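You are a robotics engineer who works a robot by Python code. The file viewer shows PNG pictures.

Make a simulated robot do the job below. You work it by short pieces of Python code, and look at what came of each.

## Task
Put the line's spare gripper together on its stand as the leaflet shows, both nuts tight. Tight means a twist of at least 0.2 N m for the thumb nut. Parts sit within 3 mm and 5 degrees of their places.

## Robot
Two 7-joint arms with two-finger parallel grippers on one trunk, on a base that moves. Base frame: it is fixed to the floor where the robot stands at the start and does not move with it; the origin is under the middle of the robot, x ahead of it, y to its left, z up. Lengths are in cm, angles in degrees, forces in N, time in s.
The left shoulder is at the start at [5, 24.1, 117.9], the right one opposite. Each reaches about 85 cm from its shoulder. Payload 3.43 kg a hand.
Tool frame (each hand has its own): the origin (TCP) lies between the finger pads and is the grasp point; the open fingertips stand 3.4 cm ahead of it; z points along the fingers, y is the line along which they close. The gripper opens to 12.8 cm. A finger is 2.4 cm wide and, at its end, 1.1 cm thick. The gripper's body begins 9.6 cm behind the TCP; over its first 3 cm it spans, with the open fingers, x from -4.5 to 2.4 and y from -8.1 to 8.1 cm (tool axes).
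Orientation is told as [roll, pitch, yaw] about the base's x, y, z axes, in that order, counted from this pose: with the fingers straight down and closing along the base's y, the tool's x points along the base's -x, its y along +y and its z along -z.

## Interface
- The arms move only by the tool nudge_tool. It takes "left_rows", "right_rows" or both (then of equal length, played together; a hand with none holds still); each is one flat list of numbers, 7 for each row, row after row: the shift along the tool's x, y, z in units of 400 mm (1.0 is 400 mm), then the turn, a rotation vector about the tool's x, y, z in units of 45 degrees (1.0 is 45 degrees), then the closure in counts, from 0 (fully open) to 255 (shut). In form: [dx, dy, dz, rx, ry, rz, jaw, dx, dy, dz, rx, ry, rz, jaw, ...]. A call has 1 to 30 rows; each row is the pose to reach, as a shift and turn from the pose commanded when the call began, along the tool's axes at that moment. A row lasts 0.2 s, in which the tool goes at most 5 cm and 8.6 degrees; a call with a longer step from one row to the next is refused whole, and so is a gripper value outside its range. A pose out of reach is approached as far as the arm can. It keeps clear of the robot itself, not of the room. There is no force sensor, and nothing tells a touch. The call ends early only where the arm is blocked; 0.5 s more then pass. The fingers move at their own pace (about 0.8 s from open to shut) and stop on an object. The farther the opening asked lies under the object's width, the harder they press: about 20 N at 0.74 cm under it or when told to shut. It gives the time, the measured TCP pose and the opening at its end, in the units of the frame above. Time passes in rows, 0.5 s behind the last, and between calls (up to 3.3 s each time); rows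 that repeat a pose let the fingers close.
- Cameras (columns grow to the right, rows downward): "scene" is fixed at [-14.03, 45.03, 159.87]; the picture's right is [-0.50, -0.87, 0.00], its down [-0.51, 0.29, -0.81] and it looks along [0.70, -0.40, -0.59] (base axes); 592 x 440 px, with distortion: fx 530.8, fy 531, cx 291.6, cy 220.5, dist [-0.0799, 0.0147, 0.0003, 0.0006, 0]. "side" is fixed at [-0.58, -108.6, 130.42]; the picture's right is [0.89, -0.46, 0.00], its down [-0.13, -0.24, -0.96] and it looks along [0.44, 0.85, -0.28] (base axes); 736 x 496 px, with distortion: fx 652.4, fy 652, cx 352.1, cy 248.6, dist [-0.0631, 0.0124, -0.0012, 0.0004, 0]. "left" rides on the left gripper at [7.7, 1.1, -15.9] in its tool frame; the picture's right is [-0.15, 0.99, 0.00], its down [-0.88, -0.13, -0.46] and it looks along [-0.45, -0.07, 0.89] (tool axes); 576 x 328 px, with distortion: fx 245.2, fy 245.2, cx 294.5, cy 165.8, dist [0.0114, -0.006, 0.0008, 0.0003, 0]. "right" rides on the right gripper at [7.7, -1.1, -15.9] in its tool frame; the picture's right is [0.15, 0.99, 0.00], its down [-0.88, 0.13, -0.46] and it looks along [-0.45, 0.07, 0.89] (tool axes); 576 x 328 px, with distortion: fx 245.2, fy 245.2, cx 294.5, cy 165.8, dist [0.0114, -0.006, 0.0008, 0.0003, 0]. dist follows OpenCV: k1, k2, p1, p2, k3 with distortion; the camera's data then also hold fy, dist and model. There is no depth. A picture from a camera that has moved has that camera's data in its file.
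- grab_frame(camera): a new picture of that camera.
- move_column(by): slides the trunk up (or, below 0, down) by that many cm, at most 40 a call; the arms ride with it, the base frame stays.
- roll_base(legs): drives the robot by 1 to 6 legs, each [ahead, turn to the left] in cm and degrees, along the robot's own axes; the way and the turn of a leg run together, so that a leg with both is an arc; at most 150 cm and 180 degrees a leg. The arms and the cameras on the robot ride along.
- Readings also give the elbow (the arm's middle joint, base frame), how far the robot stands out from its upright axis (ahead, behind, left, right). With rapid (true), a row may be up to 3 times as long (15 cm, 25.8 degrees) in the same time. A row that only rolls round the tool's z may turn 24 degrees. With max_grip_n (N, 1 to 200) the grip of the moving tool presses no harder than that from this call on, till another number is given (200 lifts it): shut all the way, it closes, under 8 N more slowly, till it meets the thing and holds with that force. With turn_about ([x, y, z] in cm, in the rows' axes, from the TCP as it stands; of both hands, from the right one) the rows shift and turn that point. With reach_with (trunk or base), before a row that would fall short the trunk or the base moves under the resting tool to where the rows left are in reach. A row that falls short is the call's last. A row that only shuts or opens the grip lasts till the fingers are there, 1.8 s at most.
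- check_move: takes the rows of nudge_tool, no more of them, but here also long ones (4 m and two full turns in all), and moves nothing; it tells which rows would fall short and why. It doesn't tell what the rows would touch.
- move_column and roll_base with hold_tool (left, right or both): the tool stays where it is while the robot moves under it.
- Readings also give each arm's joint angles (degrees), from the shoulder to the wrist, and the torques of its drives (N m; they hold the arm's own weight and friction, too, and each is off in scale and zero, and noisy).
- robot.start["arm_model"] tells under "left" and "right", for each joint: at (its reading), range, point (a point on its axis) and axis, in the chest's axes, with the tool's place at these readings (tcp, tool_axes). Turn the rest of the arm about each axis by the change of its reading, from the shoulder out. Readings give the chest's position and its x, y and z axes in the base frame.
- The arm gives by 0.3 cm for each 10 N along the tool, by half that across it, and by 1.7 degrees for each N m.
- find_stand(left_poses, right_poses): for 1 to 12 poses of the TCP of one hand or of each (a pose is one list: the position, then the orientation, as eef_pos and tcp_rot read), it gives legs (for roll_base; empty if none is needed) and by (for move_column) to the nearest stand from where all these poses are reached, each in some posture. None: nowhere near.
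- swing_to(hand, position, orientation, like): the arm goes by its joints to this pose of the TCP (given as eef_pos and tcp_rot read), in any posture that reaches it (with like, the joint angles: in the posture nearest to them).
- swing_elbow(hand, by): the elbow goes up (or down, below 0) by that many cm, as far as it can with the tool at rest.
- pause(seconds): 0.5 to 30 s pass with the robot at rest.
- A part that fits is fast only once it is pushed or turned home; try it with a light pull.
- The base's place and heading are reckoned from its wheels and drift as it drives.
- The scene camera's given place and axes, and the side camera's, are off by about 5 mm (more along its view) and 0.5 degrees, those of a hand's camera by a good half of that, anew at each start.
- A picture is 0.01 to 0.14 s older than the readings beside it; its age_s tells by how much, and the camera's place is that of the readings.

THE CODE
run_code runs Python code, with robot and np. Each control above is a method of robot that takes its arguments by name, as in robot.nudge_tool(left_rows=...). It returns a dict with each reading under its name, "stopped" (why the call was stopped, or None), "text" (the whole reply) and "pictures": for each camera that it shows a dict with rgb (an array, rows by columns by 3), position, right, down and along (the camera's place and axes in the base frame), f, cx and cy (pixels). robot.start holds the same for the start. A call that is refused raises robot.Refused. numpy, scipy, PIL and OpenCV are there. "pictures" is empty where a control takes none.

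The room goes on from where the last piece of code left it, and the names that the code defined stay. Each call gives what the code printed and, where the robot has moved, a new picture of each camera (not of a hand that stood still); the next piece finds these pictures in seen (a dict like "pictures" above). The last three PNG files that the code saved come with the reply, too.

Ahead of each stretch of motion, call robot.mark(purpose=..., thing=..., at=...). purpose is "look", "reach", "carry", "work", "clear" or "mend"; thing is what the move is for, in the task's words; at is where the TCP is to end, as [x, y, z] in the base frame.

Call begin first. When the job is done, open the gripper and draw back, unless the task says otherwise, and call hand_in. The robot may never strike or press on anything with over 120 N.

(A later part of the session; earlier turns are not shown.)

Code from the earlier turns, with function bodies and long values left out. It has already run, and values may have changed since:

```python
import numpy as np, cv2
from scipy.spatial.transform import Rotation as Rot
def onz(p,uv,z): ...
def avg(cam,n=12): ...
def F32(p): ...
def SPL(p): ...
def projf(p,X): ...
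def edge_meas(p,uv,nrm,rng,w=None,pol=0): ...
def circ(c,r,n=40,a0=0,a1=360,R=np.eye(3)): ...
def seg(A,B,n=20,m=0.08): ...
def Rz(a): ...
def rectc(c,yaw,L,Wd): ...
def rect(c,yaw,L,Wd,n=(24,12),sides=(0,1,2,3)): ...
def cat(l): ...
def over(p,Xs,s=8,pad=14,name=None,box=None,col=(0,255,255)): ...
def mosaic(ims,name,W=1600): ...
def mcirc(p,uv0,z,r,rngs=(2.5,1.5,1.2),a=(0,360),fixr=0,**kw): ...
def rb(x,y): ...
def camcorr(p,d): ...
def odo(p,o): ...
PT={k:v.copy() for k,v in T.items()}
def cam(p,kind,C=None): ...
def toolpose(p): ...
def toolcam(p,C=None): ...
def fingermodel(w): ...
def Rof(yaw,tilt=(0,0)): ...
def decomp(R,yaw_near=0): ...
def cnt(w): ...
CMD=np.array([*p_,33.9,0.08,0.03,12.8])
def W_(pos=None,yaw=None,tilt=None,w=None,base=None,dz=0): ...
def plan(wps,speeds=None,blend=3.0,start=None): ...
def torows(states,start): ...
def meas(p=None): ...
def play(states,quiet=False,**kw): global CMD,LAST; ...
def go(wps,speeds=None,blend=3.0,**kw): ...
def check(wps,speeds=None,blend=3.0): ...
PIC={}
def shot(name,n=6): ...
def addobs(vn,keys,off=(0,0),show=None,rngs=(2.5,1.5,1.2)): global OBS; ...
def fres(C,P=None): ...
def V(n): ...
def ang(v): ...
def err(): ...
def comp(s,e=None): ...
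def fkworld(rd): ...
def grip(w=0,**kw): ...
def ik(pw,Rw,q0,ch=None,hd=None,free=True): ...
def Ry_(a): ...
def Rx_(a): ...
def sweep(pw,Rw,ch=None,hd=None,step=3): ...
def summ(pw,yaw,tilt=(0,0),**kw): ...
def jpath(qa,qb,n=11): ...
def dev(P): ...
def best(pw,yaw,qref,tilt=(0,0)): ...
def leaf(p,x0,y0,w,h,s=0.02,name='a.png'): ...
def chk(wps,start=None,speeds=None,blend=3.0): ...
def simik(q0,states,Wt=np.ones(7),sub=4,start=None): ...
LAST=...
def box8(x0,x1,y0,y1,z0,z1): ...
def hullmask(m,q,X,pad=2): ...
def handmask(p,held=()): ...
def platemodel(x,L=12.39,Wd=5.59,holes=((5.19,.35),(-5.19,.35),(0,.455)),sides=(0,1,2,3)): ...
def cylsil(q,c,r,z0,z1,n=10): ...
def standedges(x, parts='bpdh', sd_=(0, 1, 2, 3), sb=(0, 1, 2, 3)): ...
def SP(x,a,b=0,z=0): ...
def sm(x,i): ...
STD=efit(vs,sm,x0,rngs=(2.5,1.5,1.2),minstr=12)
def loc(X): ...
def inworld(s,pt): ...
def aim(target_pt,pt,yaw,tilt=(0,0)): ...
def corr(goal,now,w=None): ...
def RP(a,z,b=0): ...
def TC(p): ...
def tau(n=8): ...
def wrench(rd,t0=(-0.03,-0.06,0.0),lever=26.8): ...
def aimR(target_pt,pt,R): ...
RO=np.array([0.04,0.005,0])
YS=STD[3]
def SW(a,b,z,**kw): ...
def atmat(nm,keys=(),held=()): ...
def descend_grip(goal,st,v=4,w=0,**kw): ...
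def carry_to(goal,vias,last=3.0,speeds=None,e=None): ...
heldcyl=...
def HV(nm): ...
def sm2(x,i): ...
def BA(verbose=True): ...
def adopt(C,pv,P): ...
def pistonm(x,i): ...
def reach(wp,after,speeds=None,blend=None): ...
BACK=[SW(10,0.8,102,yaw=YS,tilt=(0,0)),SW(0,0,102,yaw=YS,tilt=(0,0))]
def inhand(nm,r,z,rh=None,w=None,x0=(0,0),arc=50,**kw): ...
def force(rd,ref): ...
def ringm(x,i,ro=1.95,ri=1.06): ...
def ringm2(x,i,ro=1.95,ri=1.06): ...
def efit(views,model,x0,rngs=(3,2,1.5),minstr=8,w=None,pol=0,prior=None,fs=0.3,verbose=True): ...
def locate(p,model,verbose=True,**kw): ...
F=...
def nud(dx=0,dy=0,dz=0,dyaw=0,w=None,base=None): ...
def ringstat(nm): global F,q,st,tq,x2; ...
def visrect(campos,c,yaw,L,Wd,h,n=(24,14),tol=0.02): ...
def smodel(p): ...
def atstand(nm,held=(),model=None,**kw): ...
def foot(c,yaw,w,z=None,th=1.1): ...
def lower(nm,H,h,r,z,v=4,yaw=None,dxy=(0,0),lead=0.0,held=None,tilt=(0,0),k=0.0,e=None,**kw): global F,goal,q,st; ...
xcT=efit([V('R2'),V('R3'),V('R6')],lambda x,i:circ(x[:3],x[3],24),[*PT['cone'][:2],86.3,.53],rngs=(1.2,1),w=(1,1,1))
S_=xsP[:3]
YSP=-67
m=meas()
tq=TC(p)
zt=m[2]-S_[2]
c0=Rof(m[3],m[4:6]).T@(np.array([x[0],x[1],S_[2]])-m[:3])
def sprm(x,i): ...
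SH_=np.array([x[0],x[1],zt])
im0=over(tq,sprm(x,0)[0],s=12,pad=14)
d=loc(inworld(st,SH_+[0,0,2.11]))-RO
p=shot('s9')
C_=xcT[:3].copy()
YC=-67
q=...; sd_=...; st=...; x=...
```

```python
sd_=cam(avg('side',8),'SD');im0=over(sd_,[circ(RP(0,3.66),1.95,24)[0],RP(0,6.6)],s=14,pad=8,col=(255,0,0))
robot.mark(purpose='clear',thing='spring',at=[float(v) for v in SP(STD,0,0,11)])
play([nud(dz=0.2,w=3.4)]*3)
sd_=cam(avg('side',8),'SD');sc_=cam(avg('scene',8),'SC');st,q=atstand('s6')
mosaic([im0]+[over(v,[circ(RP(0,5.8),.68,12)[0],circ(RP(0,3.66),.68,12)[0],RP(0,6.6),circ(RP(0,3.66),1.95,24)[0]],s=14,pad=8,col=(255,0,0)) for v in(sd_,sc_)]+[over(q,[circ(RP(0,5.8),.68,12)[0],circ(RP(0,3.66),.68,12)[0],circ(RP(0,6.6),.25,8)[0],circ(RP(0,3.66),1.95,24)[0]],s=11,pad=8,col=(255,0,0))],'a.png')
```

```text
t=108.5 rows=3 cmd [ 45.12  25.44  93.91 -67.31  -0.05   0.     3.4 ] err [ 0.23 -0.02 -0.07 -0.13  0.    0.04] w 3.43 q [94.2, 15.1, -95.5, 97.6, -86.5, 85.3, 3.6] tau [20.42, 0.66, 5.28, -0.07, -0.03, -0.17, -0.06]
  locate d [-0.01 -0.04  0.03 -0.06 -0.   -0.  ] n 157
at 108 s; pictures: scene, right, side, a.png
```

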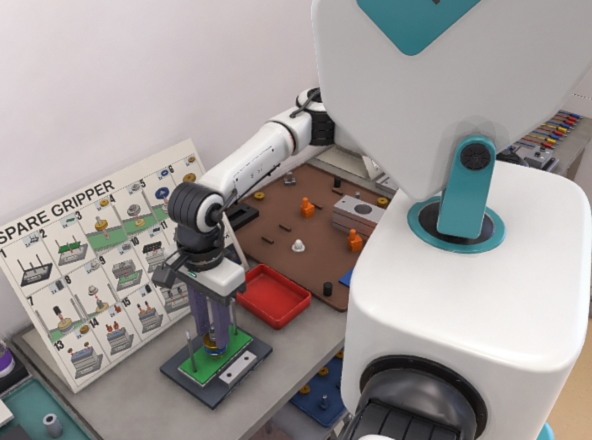

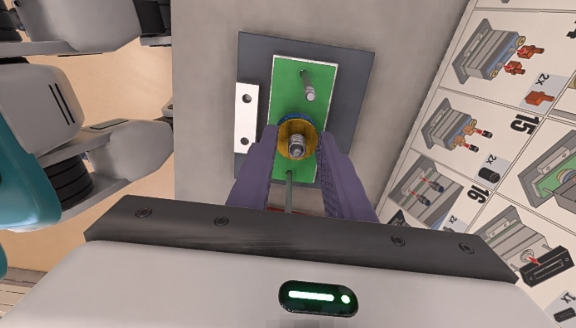

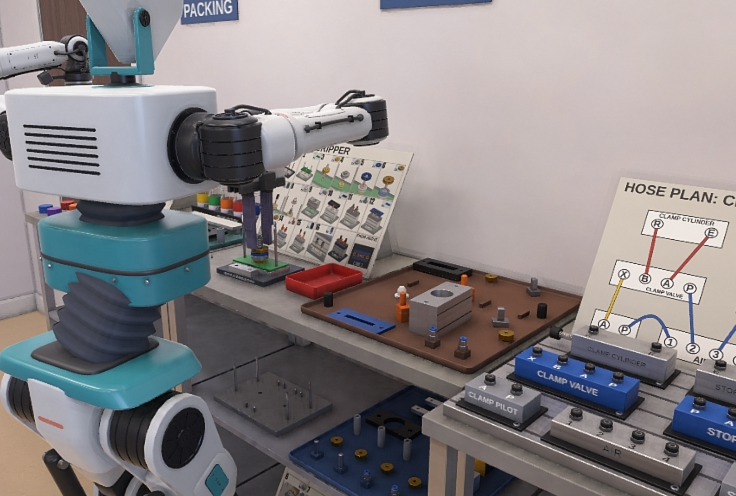

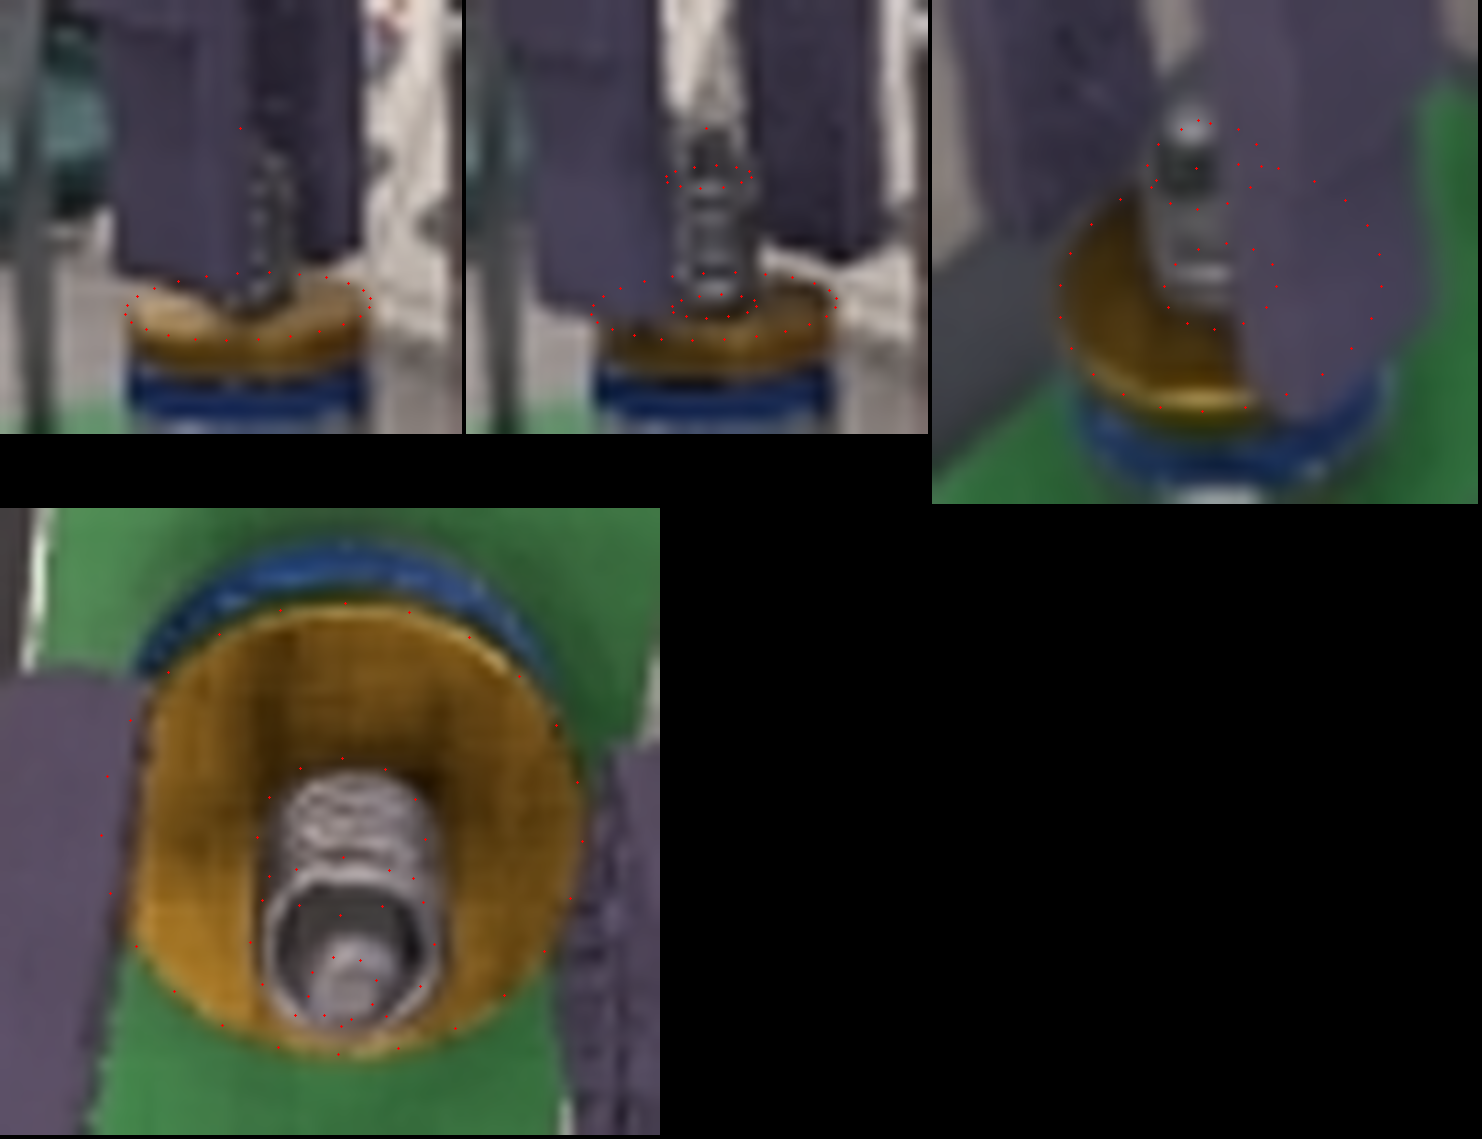

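```python
RO=np.array([0.035,0.03,0])
robot.mark(purpose='reach',thing='white cone',at=[float(C_[0]),float(C_[1]),88.1])
wp=[SW(0.05,0,97.2,yaw=YS,tilt=(0,0)),SW(11,0.2,97.5),W_([C_[0],C_[1],95.5],YC,(0,0),3.6),W_([C_[0],C_[1],90.4],YC,(0,0),3.6)]
if reach(wp,[W_([C_[0],C_[1],88.],YC),W_([C_[0],C_[1],95],YC)]+BACK):
    st,q=atmat('c0')
    x=efit([q],lambda x,i:cat([circ([x[0],x[1],C_[2]],.513,24),circ([x[0],x[1],84.57],1.396,24)]),[C_[0],C_[1]],rngs=(2.5,1.2),w=(0,1,1))
    sd_=cam(avg('side',8),'SD');sc_=cam(avg('scene',8),'SC')
    print(st);mosaic([over(q,[circ([x[0],x[1],C_[2]],.513)[0],circ([x[0],x[1],84.57],1.396)[0]],s=12,pad=6)]+[over(v,[circ(RP(0,5.95),.68,12)[0],RP(0,6.6),circ(RP(0,3.66),1.95,24)[0]],s=14,pad=8,col=(255,0,0)) for v in(sd_,sc_)],'a.png')
```

```text
t=111.6 rows=14 cmd [ 65.01  -3.1   90.4  -67.     0.     0.     3.6 ] err [-0.08 -0.14  0.08 -0.17 -0.12  0.05] w 3.58 q [92.0, 70.3, -99.5, 108.7, -91.9, 82.6, -40.4] tau [14.42, 0.11, 5.03, 0.26, -0.09, -0.1, 0.06]
  fit [64.901, -3.08] n ['44/48'] med 0.27
[ 64.94  -3.25  90.48 -67.17  -0.12   0.05]
at 112 s; pictures: scene, right, side, a.png
```

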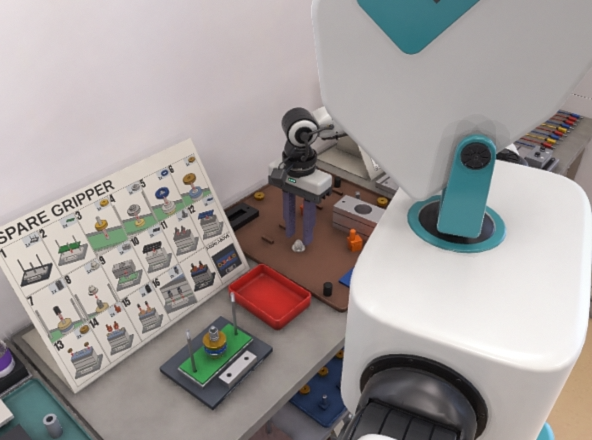

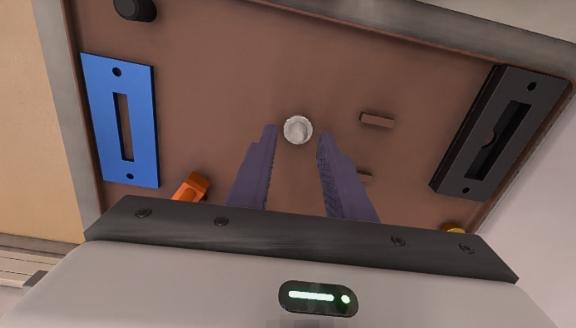

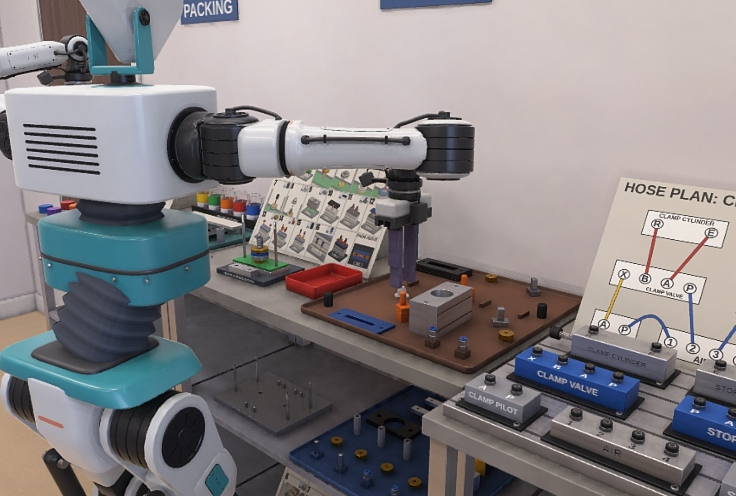

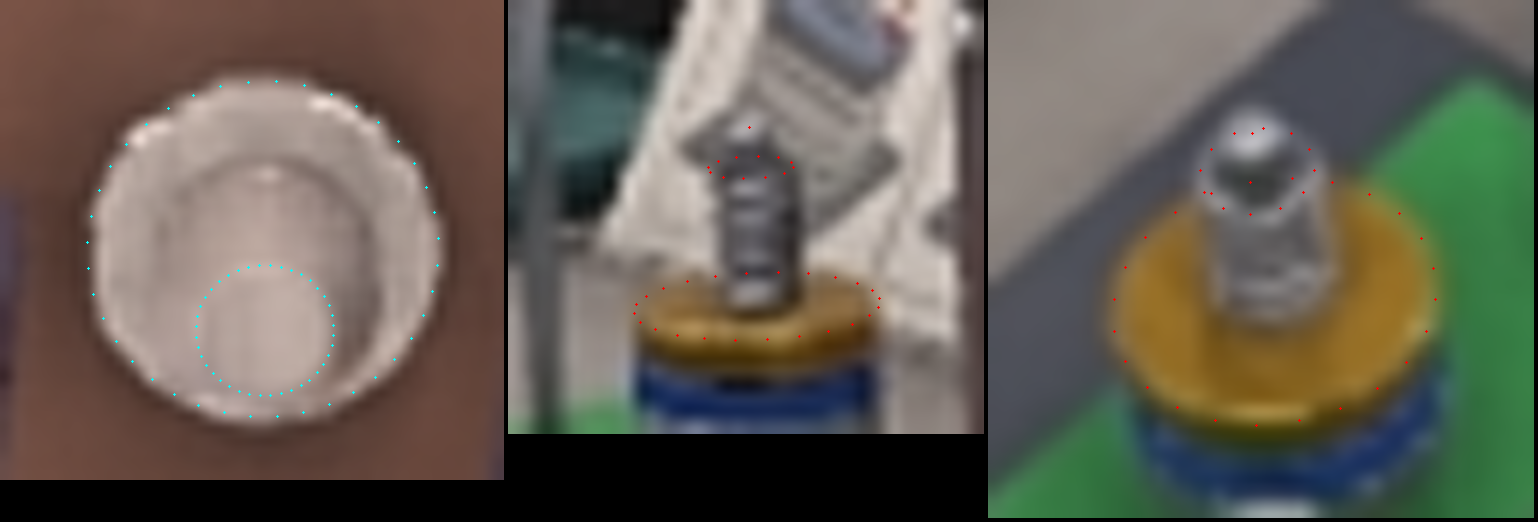

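```python
def plate_edges(c,yaw,holes=True,sides=(0,1,2,3)):
    l=[rect(c,yaw,12.39,5.59,sides=sides)] if sides else []
    if holes: l+=[circ(np.array(c)+Rz(yaw)@[s*5.19,0,0],.35,20) for s in(1,-1)]
    return l
COV=((PT['cover hL']+PT['cover hR'])/2,ang(PT['cover hR']-PT['cover hL']))
GUI=((PT['blk hL']+PT['blk hR'])/2,ang(PT['blk hR']-PT['blk hL']))
BOD=((PT['body h1']+PT['body h2'])/2,ang(PT['body h1']-PT['body h2']))
ONMAT={'cover','guide','body','nut1','nut2'}
def mmodel(p):
    cp=cam(p,'R')['position'];l=[]
    if 'cover' in ONMAT: l+=plate_edges(*COV,sides=())+visrect(cp,*COV,12.39,5.59,.5)
    if 'guide' in ONMAT: l+=plate_edges(*GUI,sides=())
    if 'body' in ONMAT: l+=plate_edges(*BOD)+[circ(BOD[0],2.02,30)]
    for k in('nut1','nut2'):
        if k in ONMAT: l.append(circ(PT[k],.32,16))
    return cat(l)
def atmat2(nm,held=(),**kw):
    p=shot(nm) if nm not in PIC else PIC[nm];p['mask']=handmask(p,held);return locate(p,mmodel(p),rngs=(3.5,1.5,1.2),minstr=8,**kw)
for n in('s0','s1','d0','b0','y0'): atmat2(n)
st,q=atmat2('c0');q['mask']=None
x=efit([q],lambda x,i:cat([circ([x[0],x[1],C_[2]],.513,24),circ([x[0],x[1],84.57],1.42,24)]),[C_[0],C_[1]],rngs=(2.5,1.2),w=(0,1,1));print(st)
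```

```text
locate d [-0.02 -0.05  0.09 -0.02 -0.08  0.02] n 100
  locate d [-0.02 -0.02  0.14 -0.05  0.01 -0.01] n 93
  locate d [-0.13  0.17  0.12  0.09 -0.09 -0.1 ] n 158
  locate d [ 0.02  0.09  0.07  0.02  0.02 -0.1 ] n 87
  locate d [-0.05  0.03  0.06 -0.04  0.04  0.02] n 54
  locate d [ 0.12 -0.02 -0.    0.08  0.03 -0.03] n 118
  fit [65.0, -3.068] n ['47/48'] med 0.28
[ 65.04  -3.25  90.46 -67.2   -0.04   0.07]
at 112 s; pictures: none, as the robot has not moved
```

```python
def pick(goal,st,v=4,w=0,ez=0.12,k=0.5,**kw):
    s=CMD.copy();e=st-CMD[:6];s[:6]=goal-k*e;s[2]=goal[2]-ez;S=plan([s],[v]);e_=S[-1].copy();e_[6]=w
    return play(np.vstack([S,e_]),quiet=True,**kw)
pick(np.array([x[0],x[1],88.15,YC,0,0]),st)
st,q=atmat2('c1');tq=TC(PIC['c1']);zt=st[2]-C_[2];print(st,LAST['right_gripper_width'],zt)
def conem(x,i): return cat([circ([x[0],x[1],zt],.513,24),circ([x[0],x[1],zt+1.75],1.41,12,-40,40),circ([x[0],x[1],zt+1.75],1.41,10,150,210)])
x=efit([tq],conem,[0,0],rngs=(2.5,1.2),w=(0,1,1));CH_=np.array([x[0],x[1],zt]);im0=over(tq,conem(x,0)[0],s=12,pad=8)
if 1.4<LAST['right_gripper_width']<2.0:
    goal=aim(RP(0,7.2),CH_+[0,0,2.07],YS)
    robot.mark(purpose='carry',thing='white cone',at=[float(goal[0]),float(goal[1]),96.0])
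    carry_to(goal,[W_(dz=7),SW(10,0.8,102.2,yaw=YS)],last=4.8)
    st,q=atstand('c2',heldcyl(CH_,1.4,2.1));print('true err',st-CMD[:6],loc(inworld(st,CH_+[0,0,2.07])),wrench(LAST));REF=LAST
    sd_=cam(avg('side',8),'SD');sc_=cam(avg('scene',8),'SC')
    mosaic([im0,over(TC(PIC['c2']),[conem(x,0)[0]],s=12,pad=8)]+[over(v,[circ(inworld(st,CH_+[0,0,2.07]),1.41,20)[0],RP(0,6.6)],s=14,pad=10,col=(255,0,0)) for v in(sd_,sc_)],'a.png')
```

```text
locate d [-0.02  0.12  0.1   0.04  0.01  0.03] n 92
[ 65.02  -3.04  88.09 -67.17  -0.05   0.1 ] 2.65 1.7726793282144797
  fit [-0.149, 0.009] n ['43/46'] med 0.24
at 114 s; pictures: scene, right, side
```

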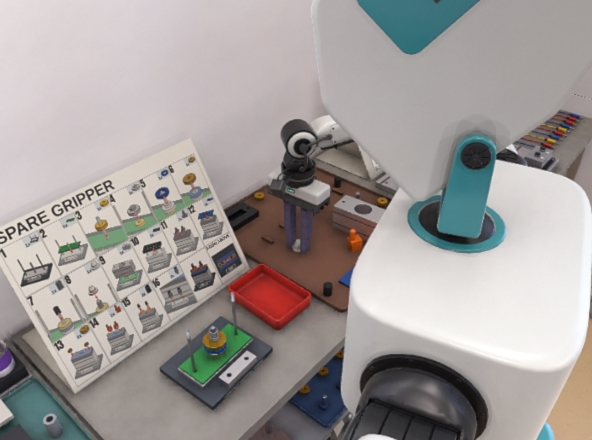

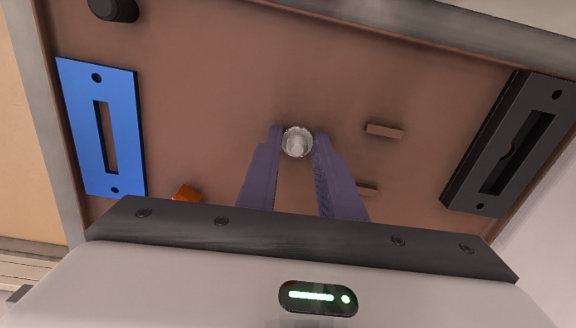

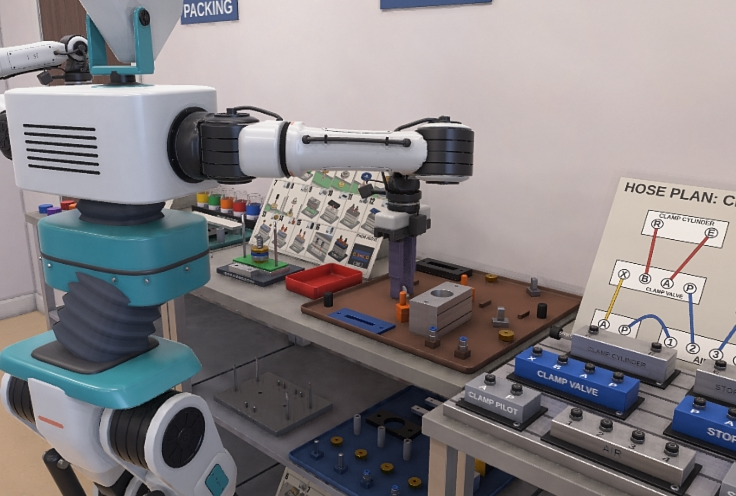

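```python
print(LAST['text'][:0],LAST['time'],LAST['right_joint torques'])
p=shot('c1b');sd_=cam(avg('side',8),'SD');sc_=cam(avg('scene',8),'SC')
tip=[inworld(st,[sx*1.2,sy*1.33,3.4]) for sx in(1,-1) for sy in(1,-1)]
ims=[im0,over(TC(p),[conem(x,0)[0]],s=12,pad=8)]+[over(v,[np.array(tip),circ([*C_[:2],84.57],1.4,16)[0]],s=14,pad=10,col=(255,0,0)) for v in(sd_,sc_)]
for n in('y0','s0','s1'): 
    _,qq=atmat2(n,verbose=False);ims.append(over(qq,[circ([*C_[:2],84.57],1.4,24)[0],circ(C_,.513,12)[0]],s=10,pad=6,col=(255,0,0)))
mosaic(ims,'a.png')
```

```text
113.6 [14.31, 0.42, 4.99, 0.47, -0.13, -0.15, 0.08]
at 114 s; pictures: a.png
```

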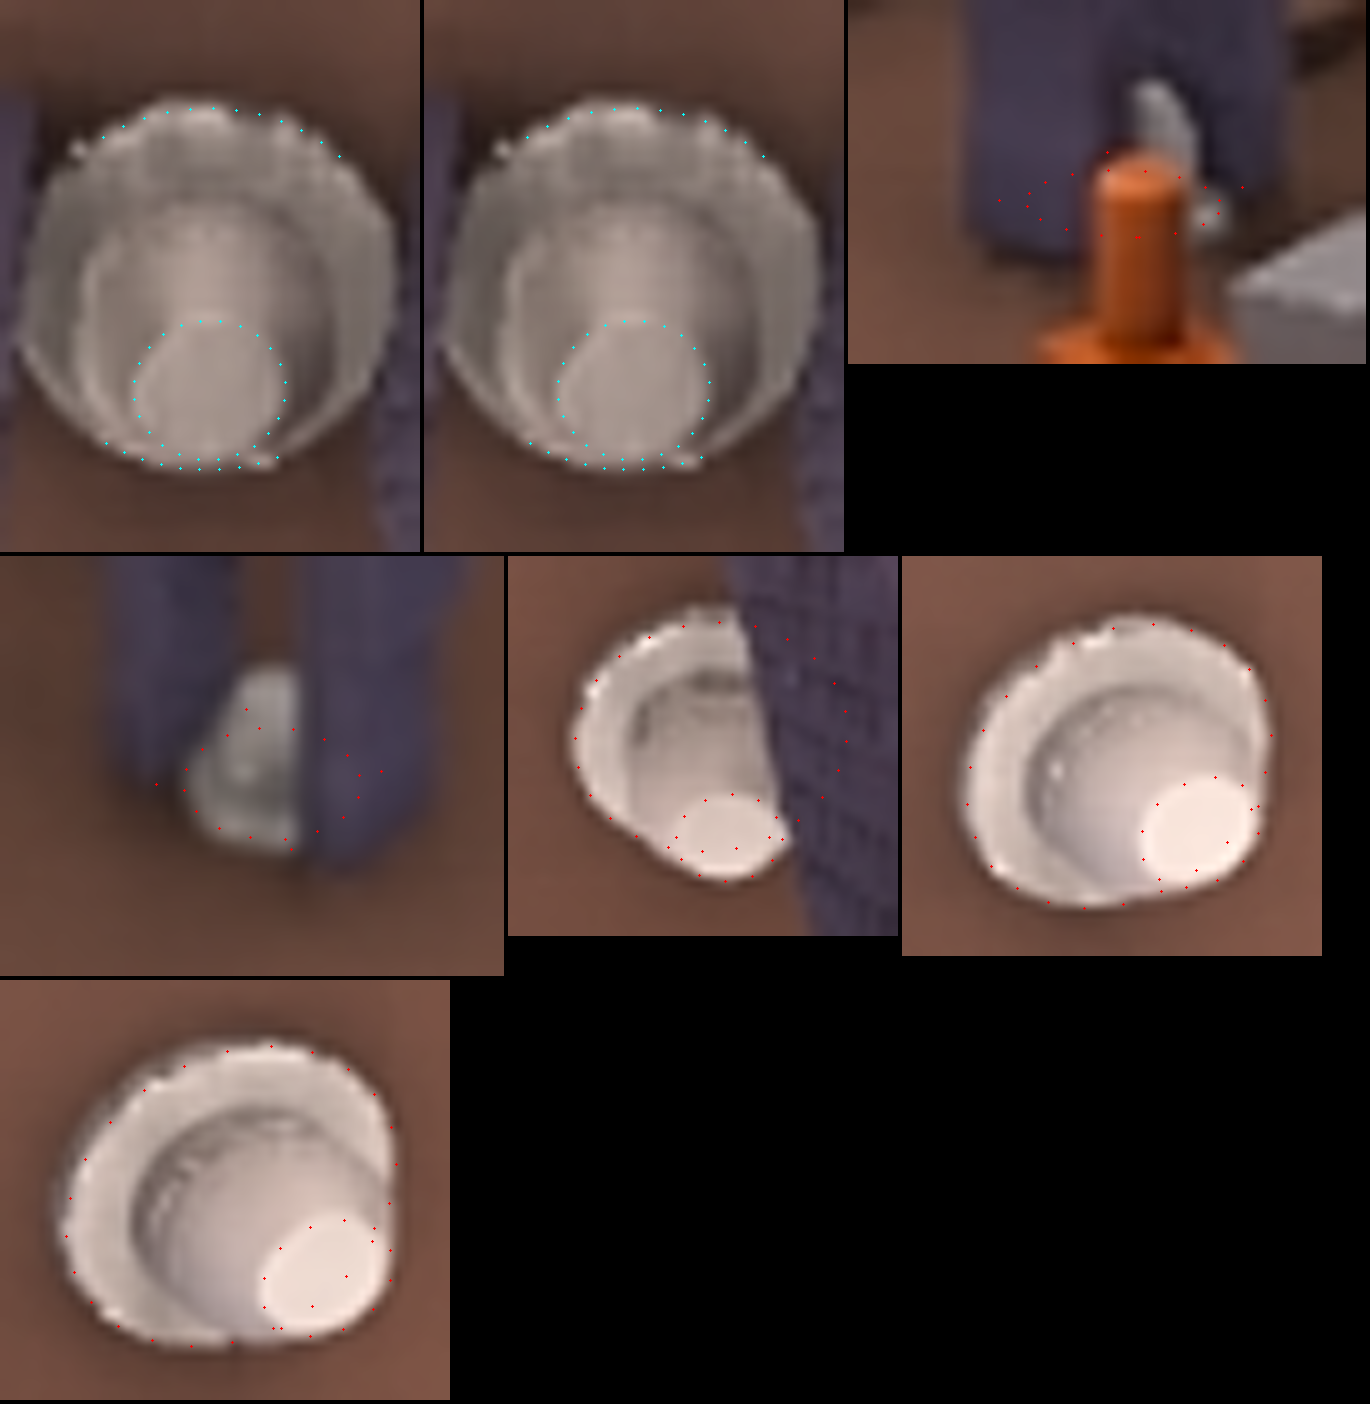

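```python
robot.mark(purpose='mend',thing='white cone',at=[float(CMD[0]),float(CMD[1]),88.35])
play([W_(w=3.2),W_(w=3.2,dz=0.3),W_(w=3.2,dz=0.3),W_(w=0,dz=0.3)],quiet=True)
st,q=atmat2('c1c');tq=TC(PIC['c1c']);zt=st[2]-C_[2];print(st,LAST['right_gripper_width'],zt)
def conem(x,i): return cat([circ([x[0],x[1],zt],.513,24),circ([x[0],x[1],zt+1.7],1.41,12,-35,35),circ([x[0],x[1],zt+1.7],.95,12,-50,50)])
x=efit([tq],conem,[-0.1,0],rngs=(2,1.2),w=(0,1,1),minstr=4);CH_=np.array([x[0],x[1],zt]);im0=over(tq,conem(x,0)[0],s=12,pad=8)
if 1.4<LAST['right_gripper_width']<2.1:
    goal=aim(RP(0,7.2),CH_+[0,0,2.07],YS)
    robot.mark(purpose='carry',thing='white cone',at=[float(goal[0]),float(goal[1]),96.0])
    carry_to(goal,[W_(dz=7),SW(10,0.8,102.2,yaw=YS)],last=4.8)
    st,q=atstand('c2',heldcyl(CH_,1.4,2.1));print('true err',st-CMD[:6],loc(inworld(st,CH_+[0,0,2.07])),wrench(LAST));REF=LAST
    sd_=cam(avg('side',8),'SD');sc_=cam(avg('scene',8),'SC')
    mosaic([im0,over(TC(PIC['c2']),[conem(x,0)[0]],s=12,pad=8)]+[over(v,[circ(inworld(st,CH_+[0,0,2.07]),1.41,20)[0],RP(0,6.6)],s=14,pad=10,col=(255,0,0)) for v in(sd_,sc_)],'a.png')
```

```text
locate d [ 0.06  0.01  0.05  0.05 -0.    0.03] n 96
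[ 65.06  -2.98  88.4  -67.16  -0.04   0.09] 1.71 2.084180500632968
  fit [-0.156, -0.037] n ['38/48'] med 0.26
t=118.8 rows=15 cmd [ 45.18  25.41  97.47 -67.31  -0.05   0.     0.  ] err [ 0.2   0.14  0.14  0.11 -0.01 -0.01] w 1.71 q [98.8, 14.9, -94.2, 96.9, -81.7, 87.2, 2.6] tau [20.24, 0.08, 5.13, -0.73, -0.09, -0.1, -0.01]
  locate d [-0.06 -0.1  -0.04 -0.07  0.04 -0.  ] n 170
true err [ 0.13  0.02  0.11  0.1  -0.08  0.04] [-0.    0.07  7.23] (array([-0.06, -0.04, -0.01]), array([ 0.16, -0.21]))
at 119 s; pictures: scene, right, side, a.png
```

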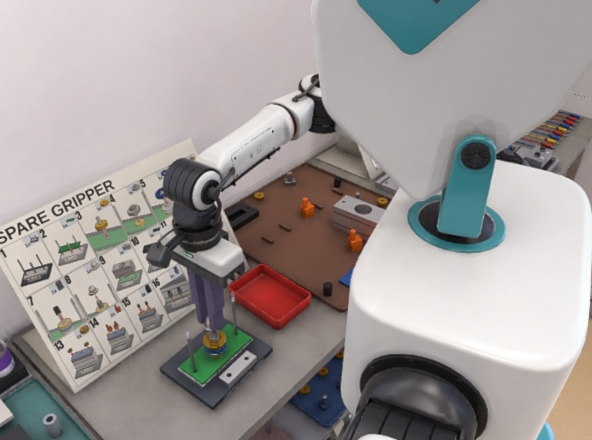

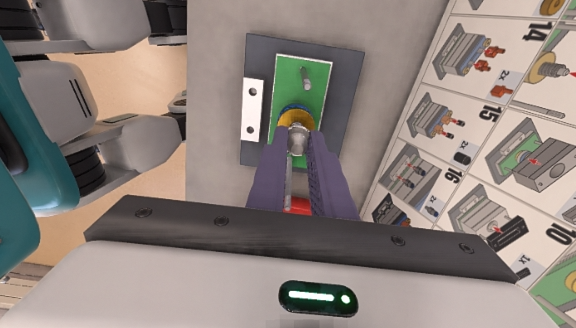

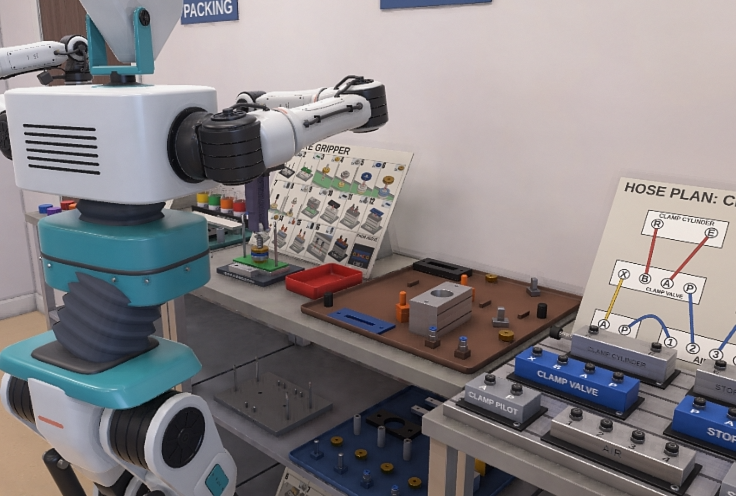

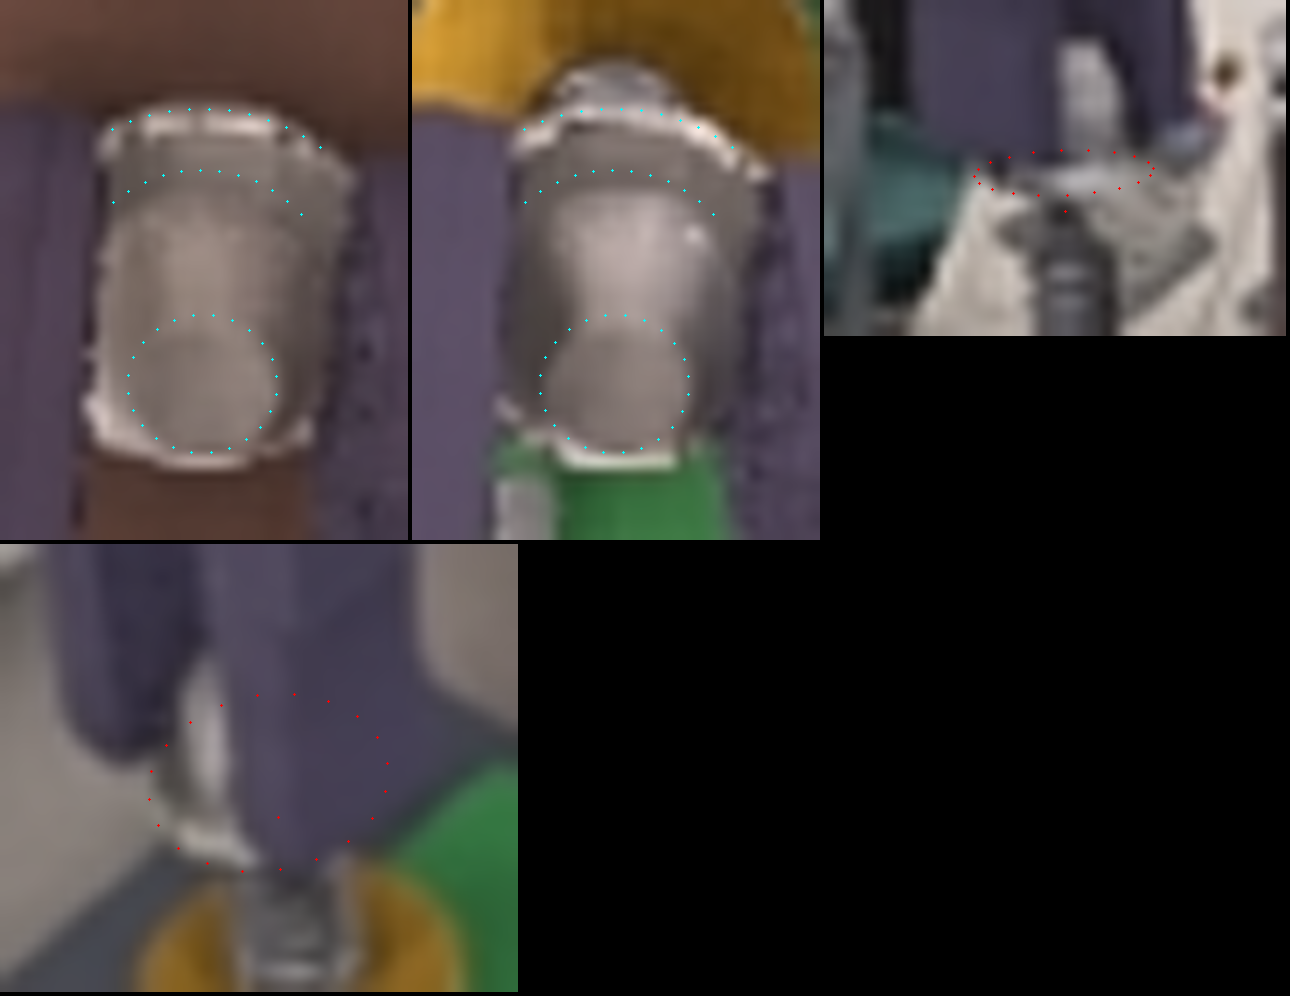

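```python
CH_[:2]=[-0.17,0]
lower('c3',CH_,2.07,1.4,6.25,v=1.5,k=0.2,lead=0.05)
if F[2]<3.5 and np.linalg.norm(F[:2])<5: lower('c4',CH_,2.07,1.4,5.85,v=1.5,k=0.2)
sd_=cam(avg('side',8),'SD');sc_=cam(avg('scene',8),'SC')
mosaic([over(TC(shot('c5')),[conem(x,0)[0]],s=12,pad=8)]+[over(v,[circ(RP(0,5.95),1.41,20)[0],RP(0,8.0)],s=14,pad=10,col=(255,0,0)) for v in(sd_,sc_)],'a.png')
```

```text
c3 t 120.6 true err [ 0.08 -0.02 -0.02  0.22  0.09 -0.01] part bottom [0.02 0.01 6.15] F [-1.74  0.06  0.21] w 1.71
c4 t 121.5 true err [ 0.08 -0.02  0.19  0.24  0.04 -0.01] part bottom [0.02 0.02 5.98] F [-0.42 -0.23  4.14] w 1.71
at 122 s; pictures: scene, right, side, a.png
```

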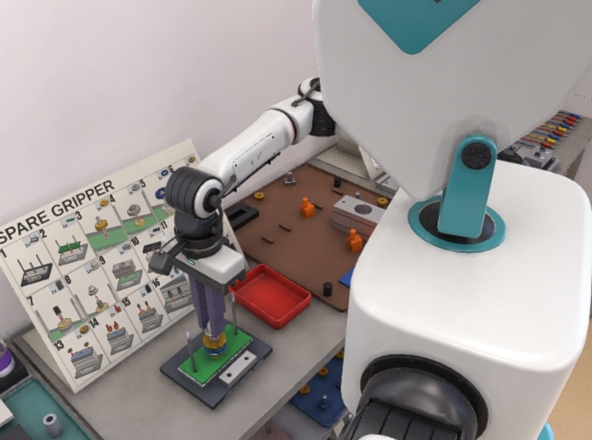

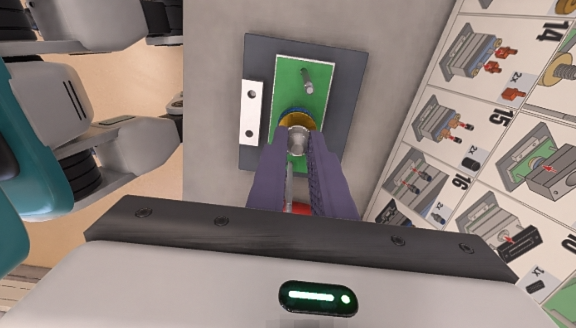

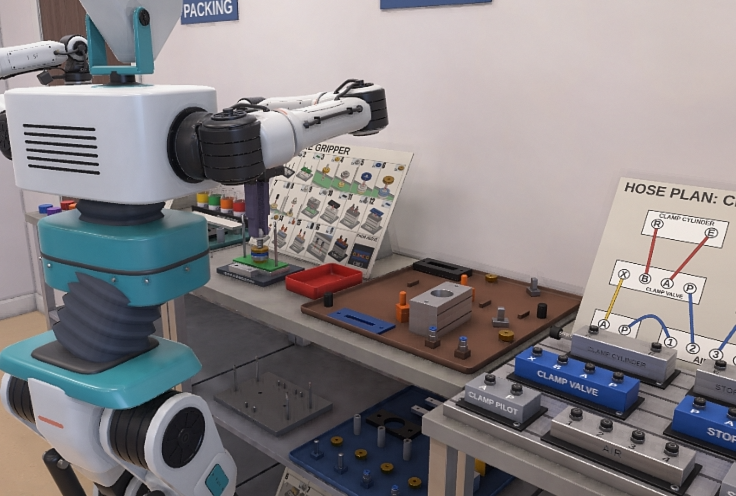

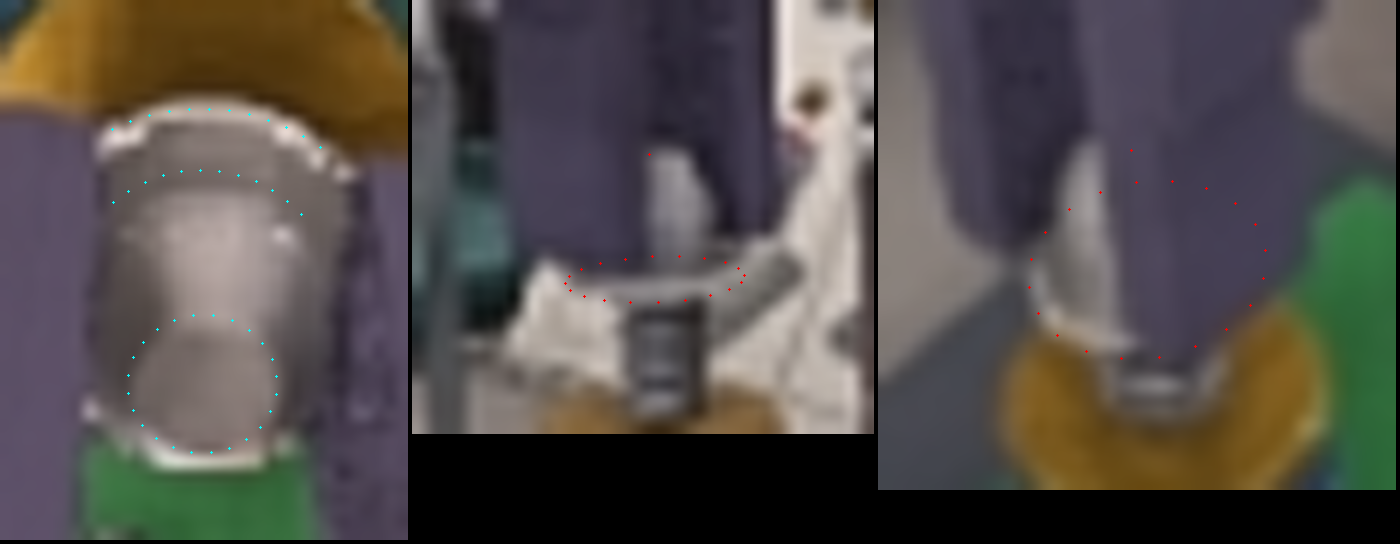

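```python
robot.mark(purpose='clear',thing='white cone',at=[float(v) for v in SP(STD,0,0,13)])
grip(4.2,quiet=True)
Bc,By=BOD;YBo=By-180
robot.mark(purpose='reach',thing='aluminium body',at=[float(Bc[0]),float(Bc[1]),90.4])
wp=[SW(0.05,0,100.8,yaw=YS,tilt=(0,0)),SW(9,0.2,101.5,w=5.5),W_([Bc[0],Bc[1],99],YBo,(0,0),7.2),W_([Bc[0],Bc[1],94.6],YBo,(0,0),7.2)]
if reach(wp,[W_([Bc[0],Bc[1],90.3],YBo),W_([Bc[0],Bc[1],101],YBo),SW(14,0.8,104,yaw=YS),SW(0,0,104,yaw=YS)]):
    st,q=atmat2('o0');print(st)
    sd_=cam(avg('side',8),'SD');sc_=cam(avg('scene',8),'SC');STACK8=(sd_,sc_)
    mosaic([over(q,[mmodel(PIC['o0'])[0]],s=2.5,pad=10)]+[over(v,[circ(RP(0,5.97),1.41,20)[0],RP(0,8.05),circ(RP(0,3.66),1.96,24)[0]],s=14,pad=10,col=(255,0,0)) for v in(sd_,sc_)],'a.png')
```

```text
t=126.7 rows=19 cmd [  63.36  -19.08   94.6  -156.21    0.      0.      7.2 ] err [-0.1  -0.19  0.07  0.07 -0.19 -0.21] w 7.23 q [96.8, 98.7, -94.7, 116.4, -90.3, 92.4, 27.9] tau [7.25, -2.36, 5.03, 0.11, -0.04, -0.05, 0.0]
  locate d [0.03 0.16 0.02 0.04 0.01 0.01] n 202
[  63.29  -19.1    94.69 -156.12   -0.15   -0.2 ]
at 127 s; pictures: scene, right, side, a.png
```

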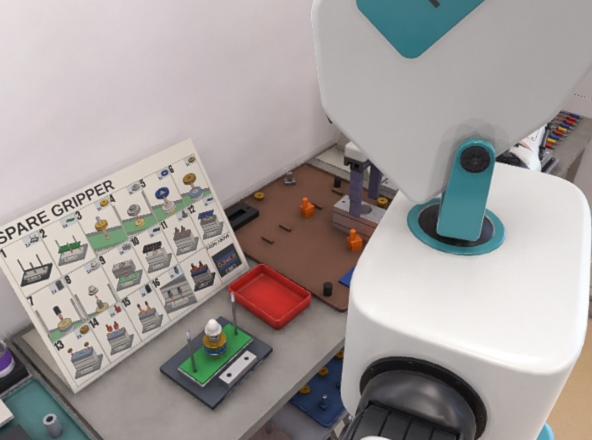

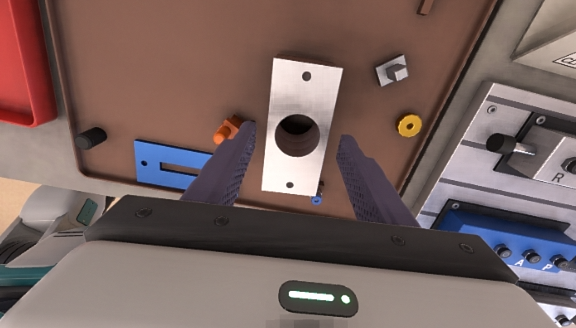

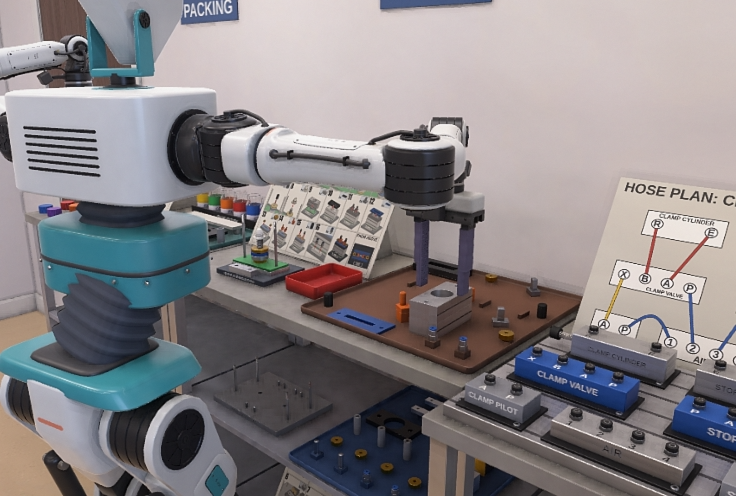

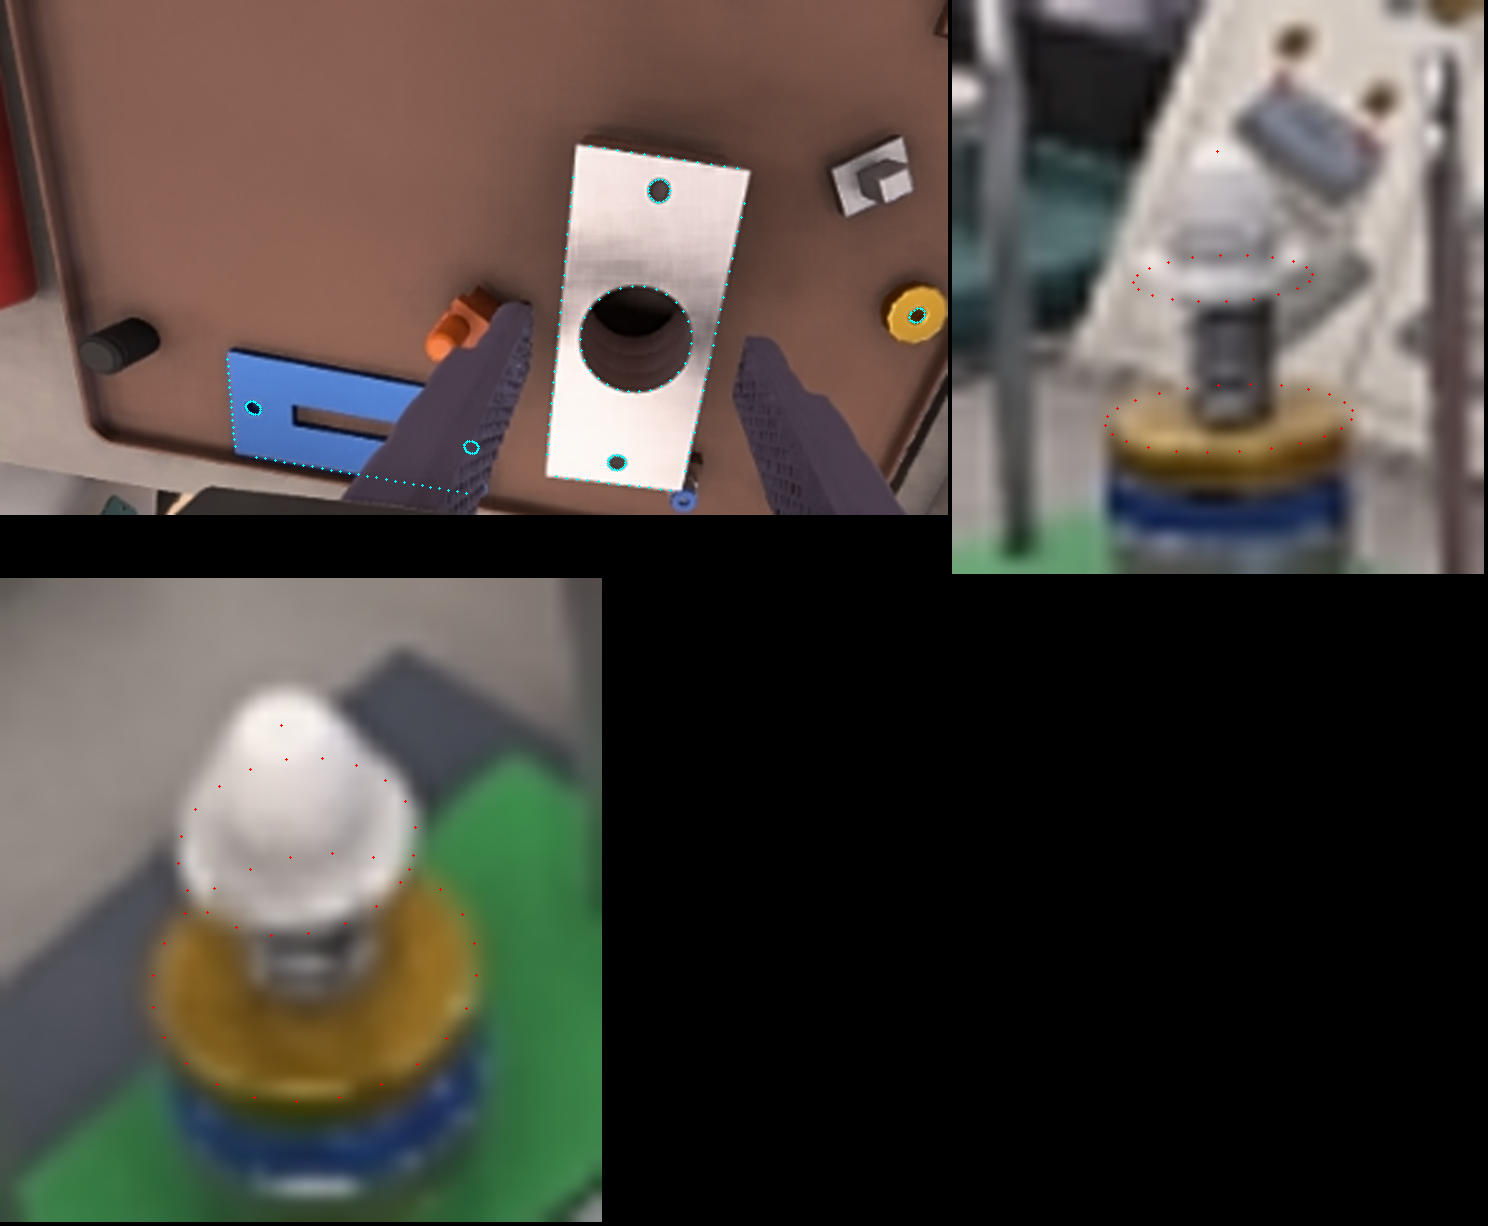

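```python
pick(np.array([Bc[0],Bc[1],90.45,YBo,0,0]),st,v=6)
st,q=atmat2('o1');print(st,LAST['right_gripper_width']);REF0=LAST
bodym=lambda x,i:platemodel(x,holes=((5.19,.35),(0,2.02)),sides=(0,2,3))
OH=efit([TC(PIC['o1'])],bodym,[0,0,st[2]-Bc[2],0,0,0],rngs=(3,1.5,1.2))
def part(H,pt): return H[:3]+Rot.from_euler('xyz',H[3:6],degrees=True).as_matrix()@np.array(pt,float)
def aimH(target,H,pt,yaw):
    # hand pose that puts the held part level, at this yaw, with its point pt at the target
    R=Rof(yaw)@Rot.from_euler('xyz',H[3:6],degrees=True).as_matrix().T;y,t=decomp(R,yaw);return np.array([*(np.array(target)-R@part(H,pt)),y,*t])
def report(st,H,h):
    R=Rof(st[3],st[4:6])@Rot.from_euler('xyz',H[3:6],degrees=True).as_matrix()
    print('   holes',[loc(inworld(st,part(H,[s*5.19,0,h])))-RO-[-s*5.19,0,0] for s in(1,-1)],'lean deg',np.degrees(Rz(YS).T@-R[:,2])[:2])
OB=[box8(-6.25,6.25,-2.85,2.85,0.1,6.3)]
if 5.3<LAST['right_gripper_width']<5.7:
    goal=aimH(RP(0,11.2),OH,[0,0,5.95],YS)
    robot.mark(purpose='carry',thing='aluminium body',at=[float(goal[0]),float(goal[1]),92.9])
    ONMAT.discard('body')
    carry_to(goal,[W_(dz=9),SW(15,0.5,105,yaw=YS-12)],last=1.8,speeds=[10,20,18,6])
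    st,q=atstand('o2',OB);print('true err',st-CMD[:6]);REF=LAST
    OH2=efit([TC(PIC['o2'])],bodym,OH,rngs=(3,1.5,1.2));report(st,OH2,5.95)
    sd_=cam(avg('side',8),'SD');sc_=cam(avg('scene',8),'SC')
    bx=[inworld(st,part(OH2,[a_*6.195,b_*2.795,h])) for a_ in(1,-1) for b_ in(1,-1) for h in(0,5.95)]
    mosaic([over(TC(PIC['o2']),bodym(OH2,0)[0],s=4,pad=8)]+[over(v,np.array(bx),s=8,pad=10,col=(255,0,0)) for v in(sd_,sc_)],'a.png')
```

```text
locate d [0.07 0.03 0.02 0.03 0.02 0.04] n 139
[  63.41  -19.04   90.54 -156.09   -0.07   -0.21] 5.61
  fit [-0.073, 0.034, 0.301, 2.402, -0.879, -0.017] n ['108/108'] med 0.2
t=134.5 rows=21 cmd [ 45.14  25.29 103.57 -67.31   1.68  -1.88   0.  ] err [ 0.16  0.04  0.07  0.05  0.01 -0.08] w 5.61 q [100.9, 15.4, -85.1, 97.7, -81.1, 95.7, 4.3] tau [25.22, 1.89, 7.48, -0.97, -0.15, -0.07, 0.03]
  locate d [-0.02 -0.08  0.   -0.03  0.02 -0.05] n 112
true err [ 0.13 -0.06  0.08 -0.01 -0.02 -0.07]
  fit [-0.077, 0.032, 0.336, 3.003, -1.183, 0.007] n ['106/108'] med 0.2
   holes [array([ 0.07, -0.05, 11.13]), array([ 0.07, -0.04, 11.2 ])] lean deg [-0.4   0.56]
at 135 s; pictures: scene, right, side, a.png
```

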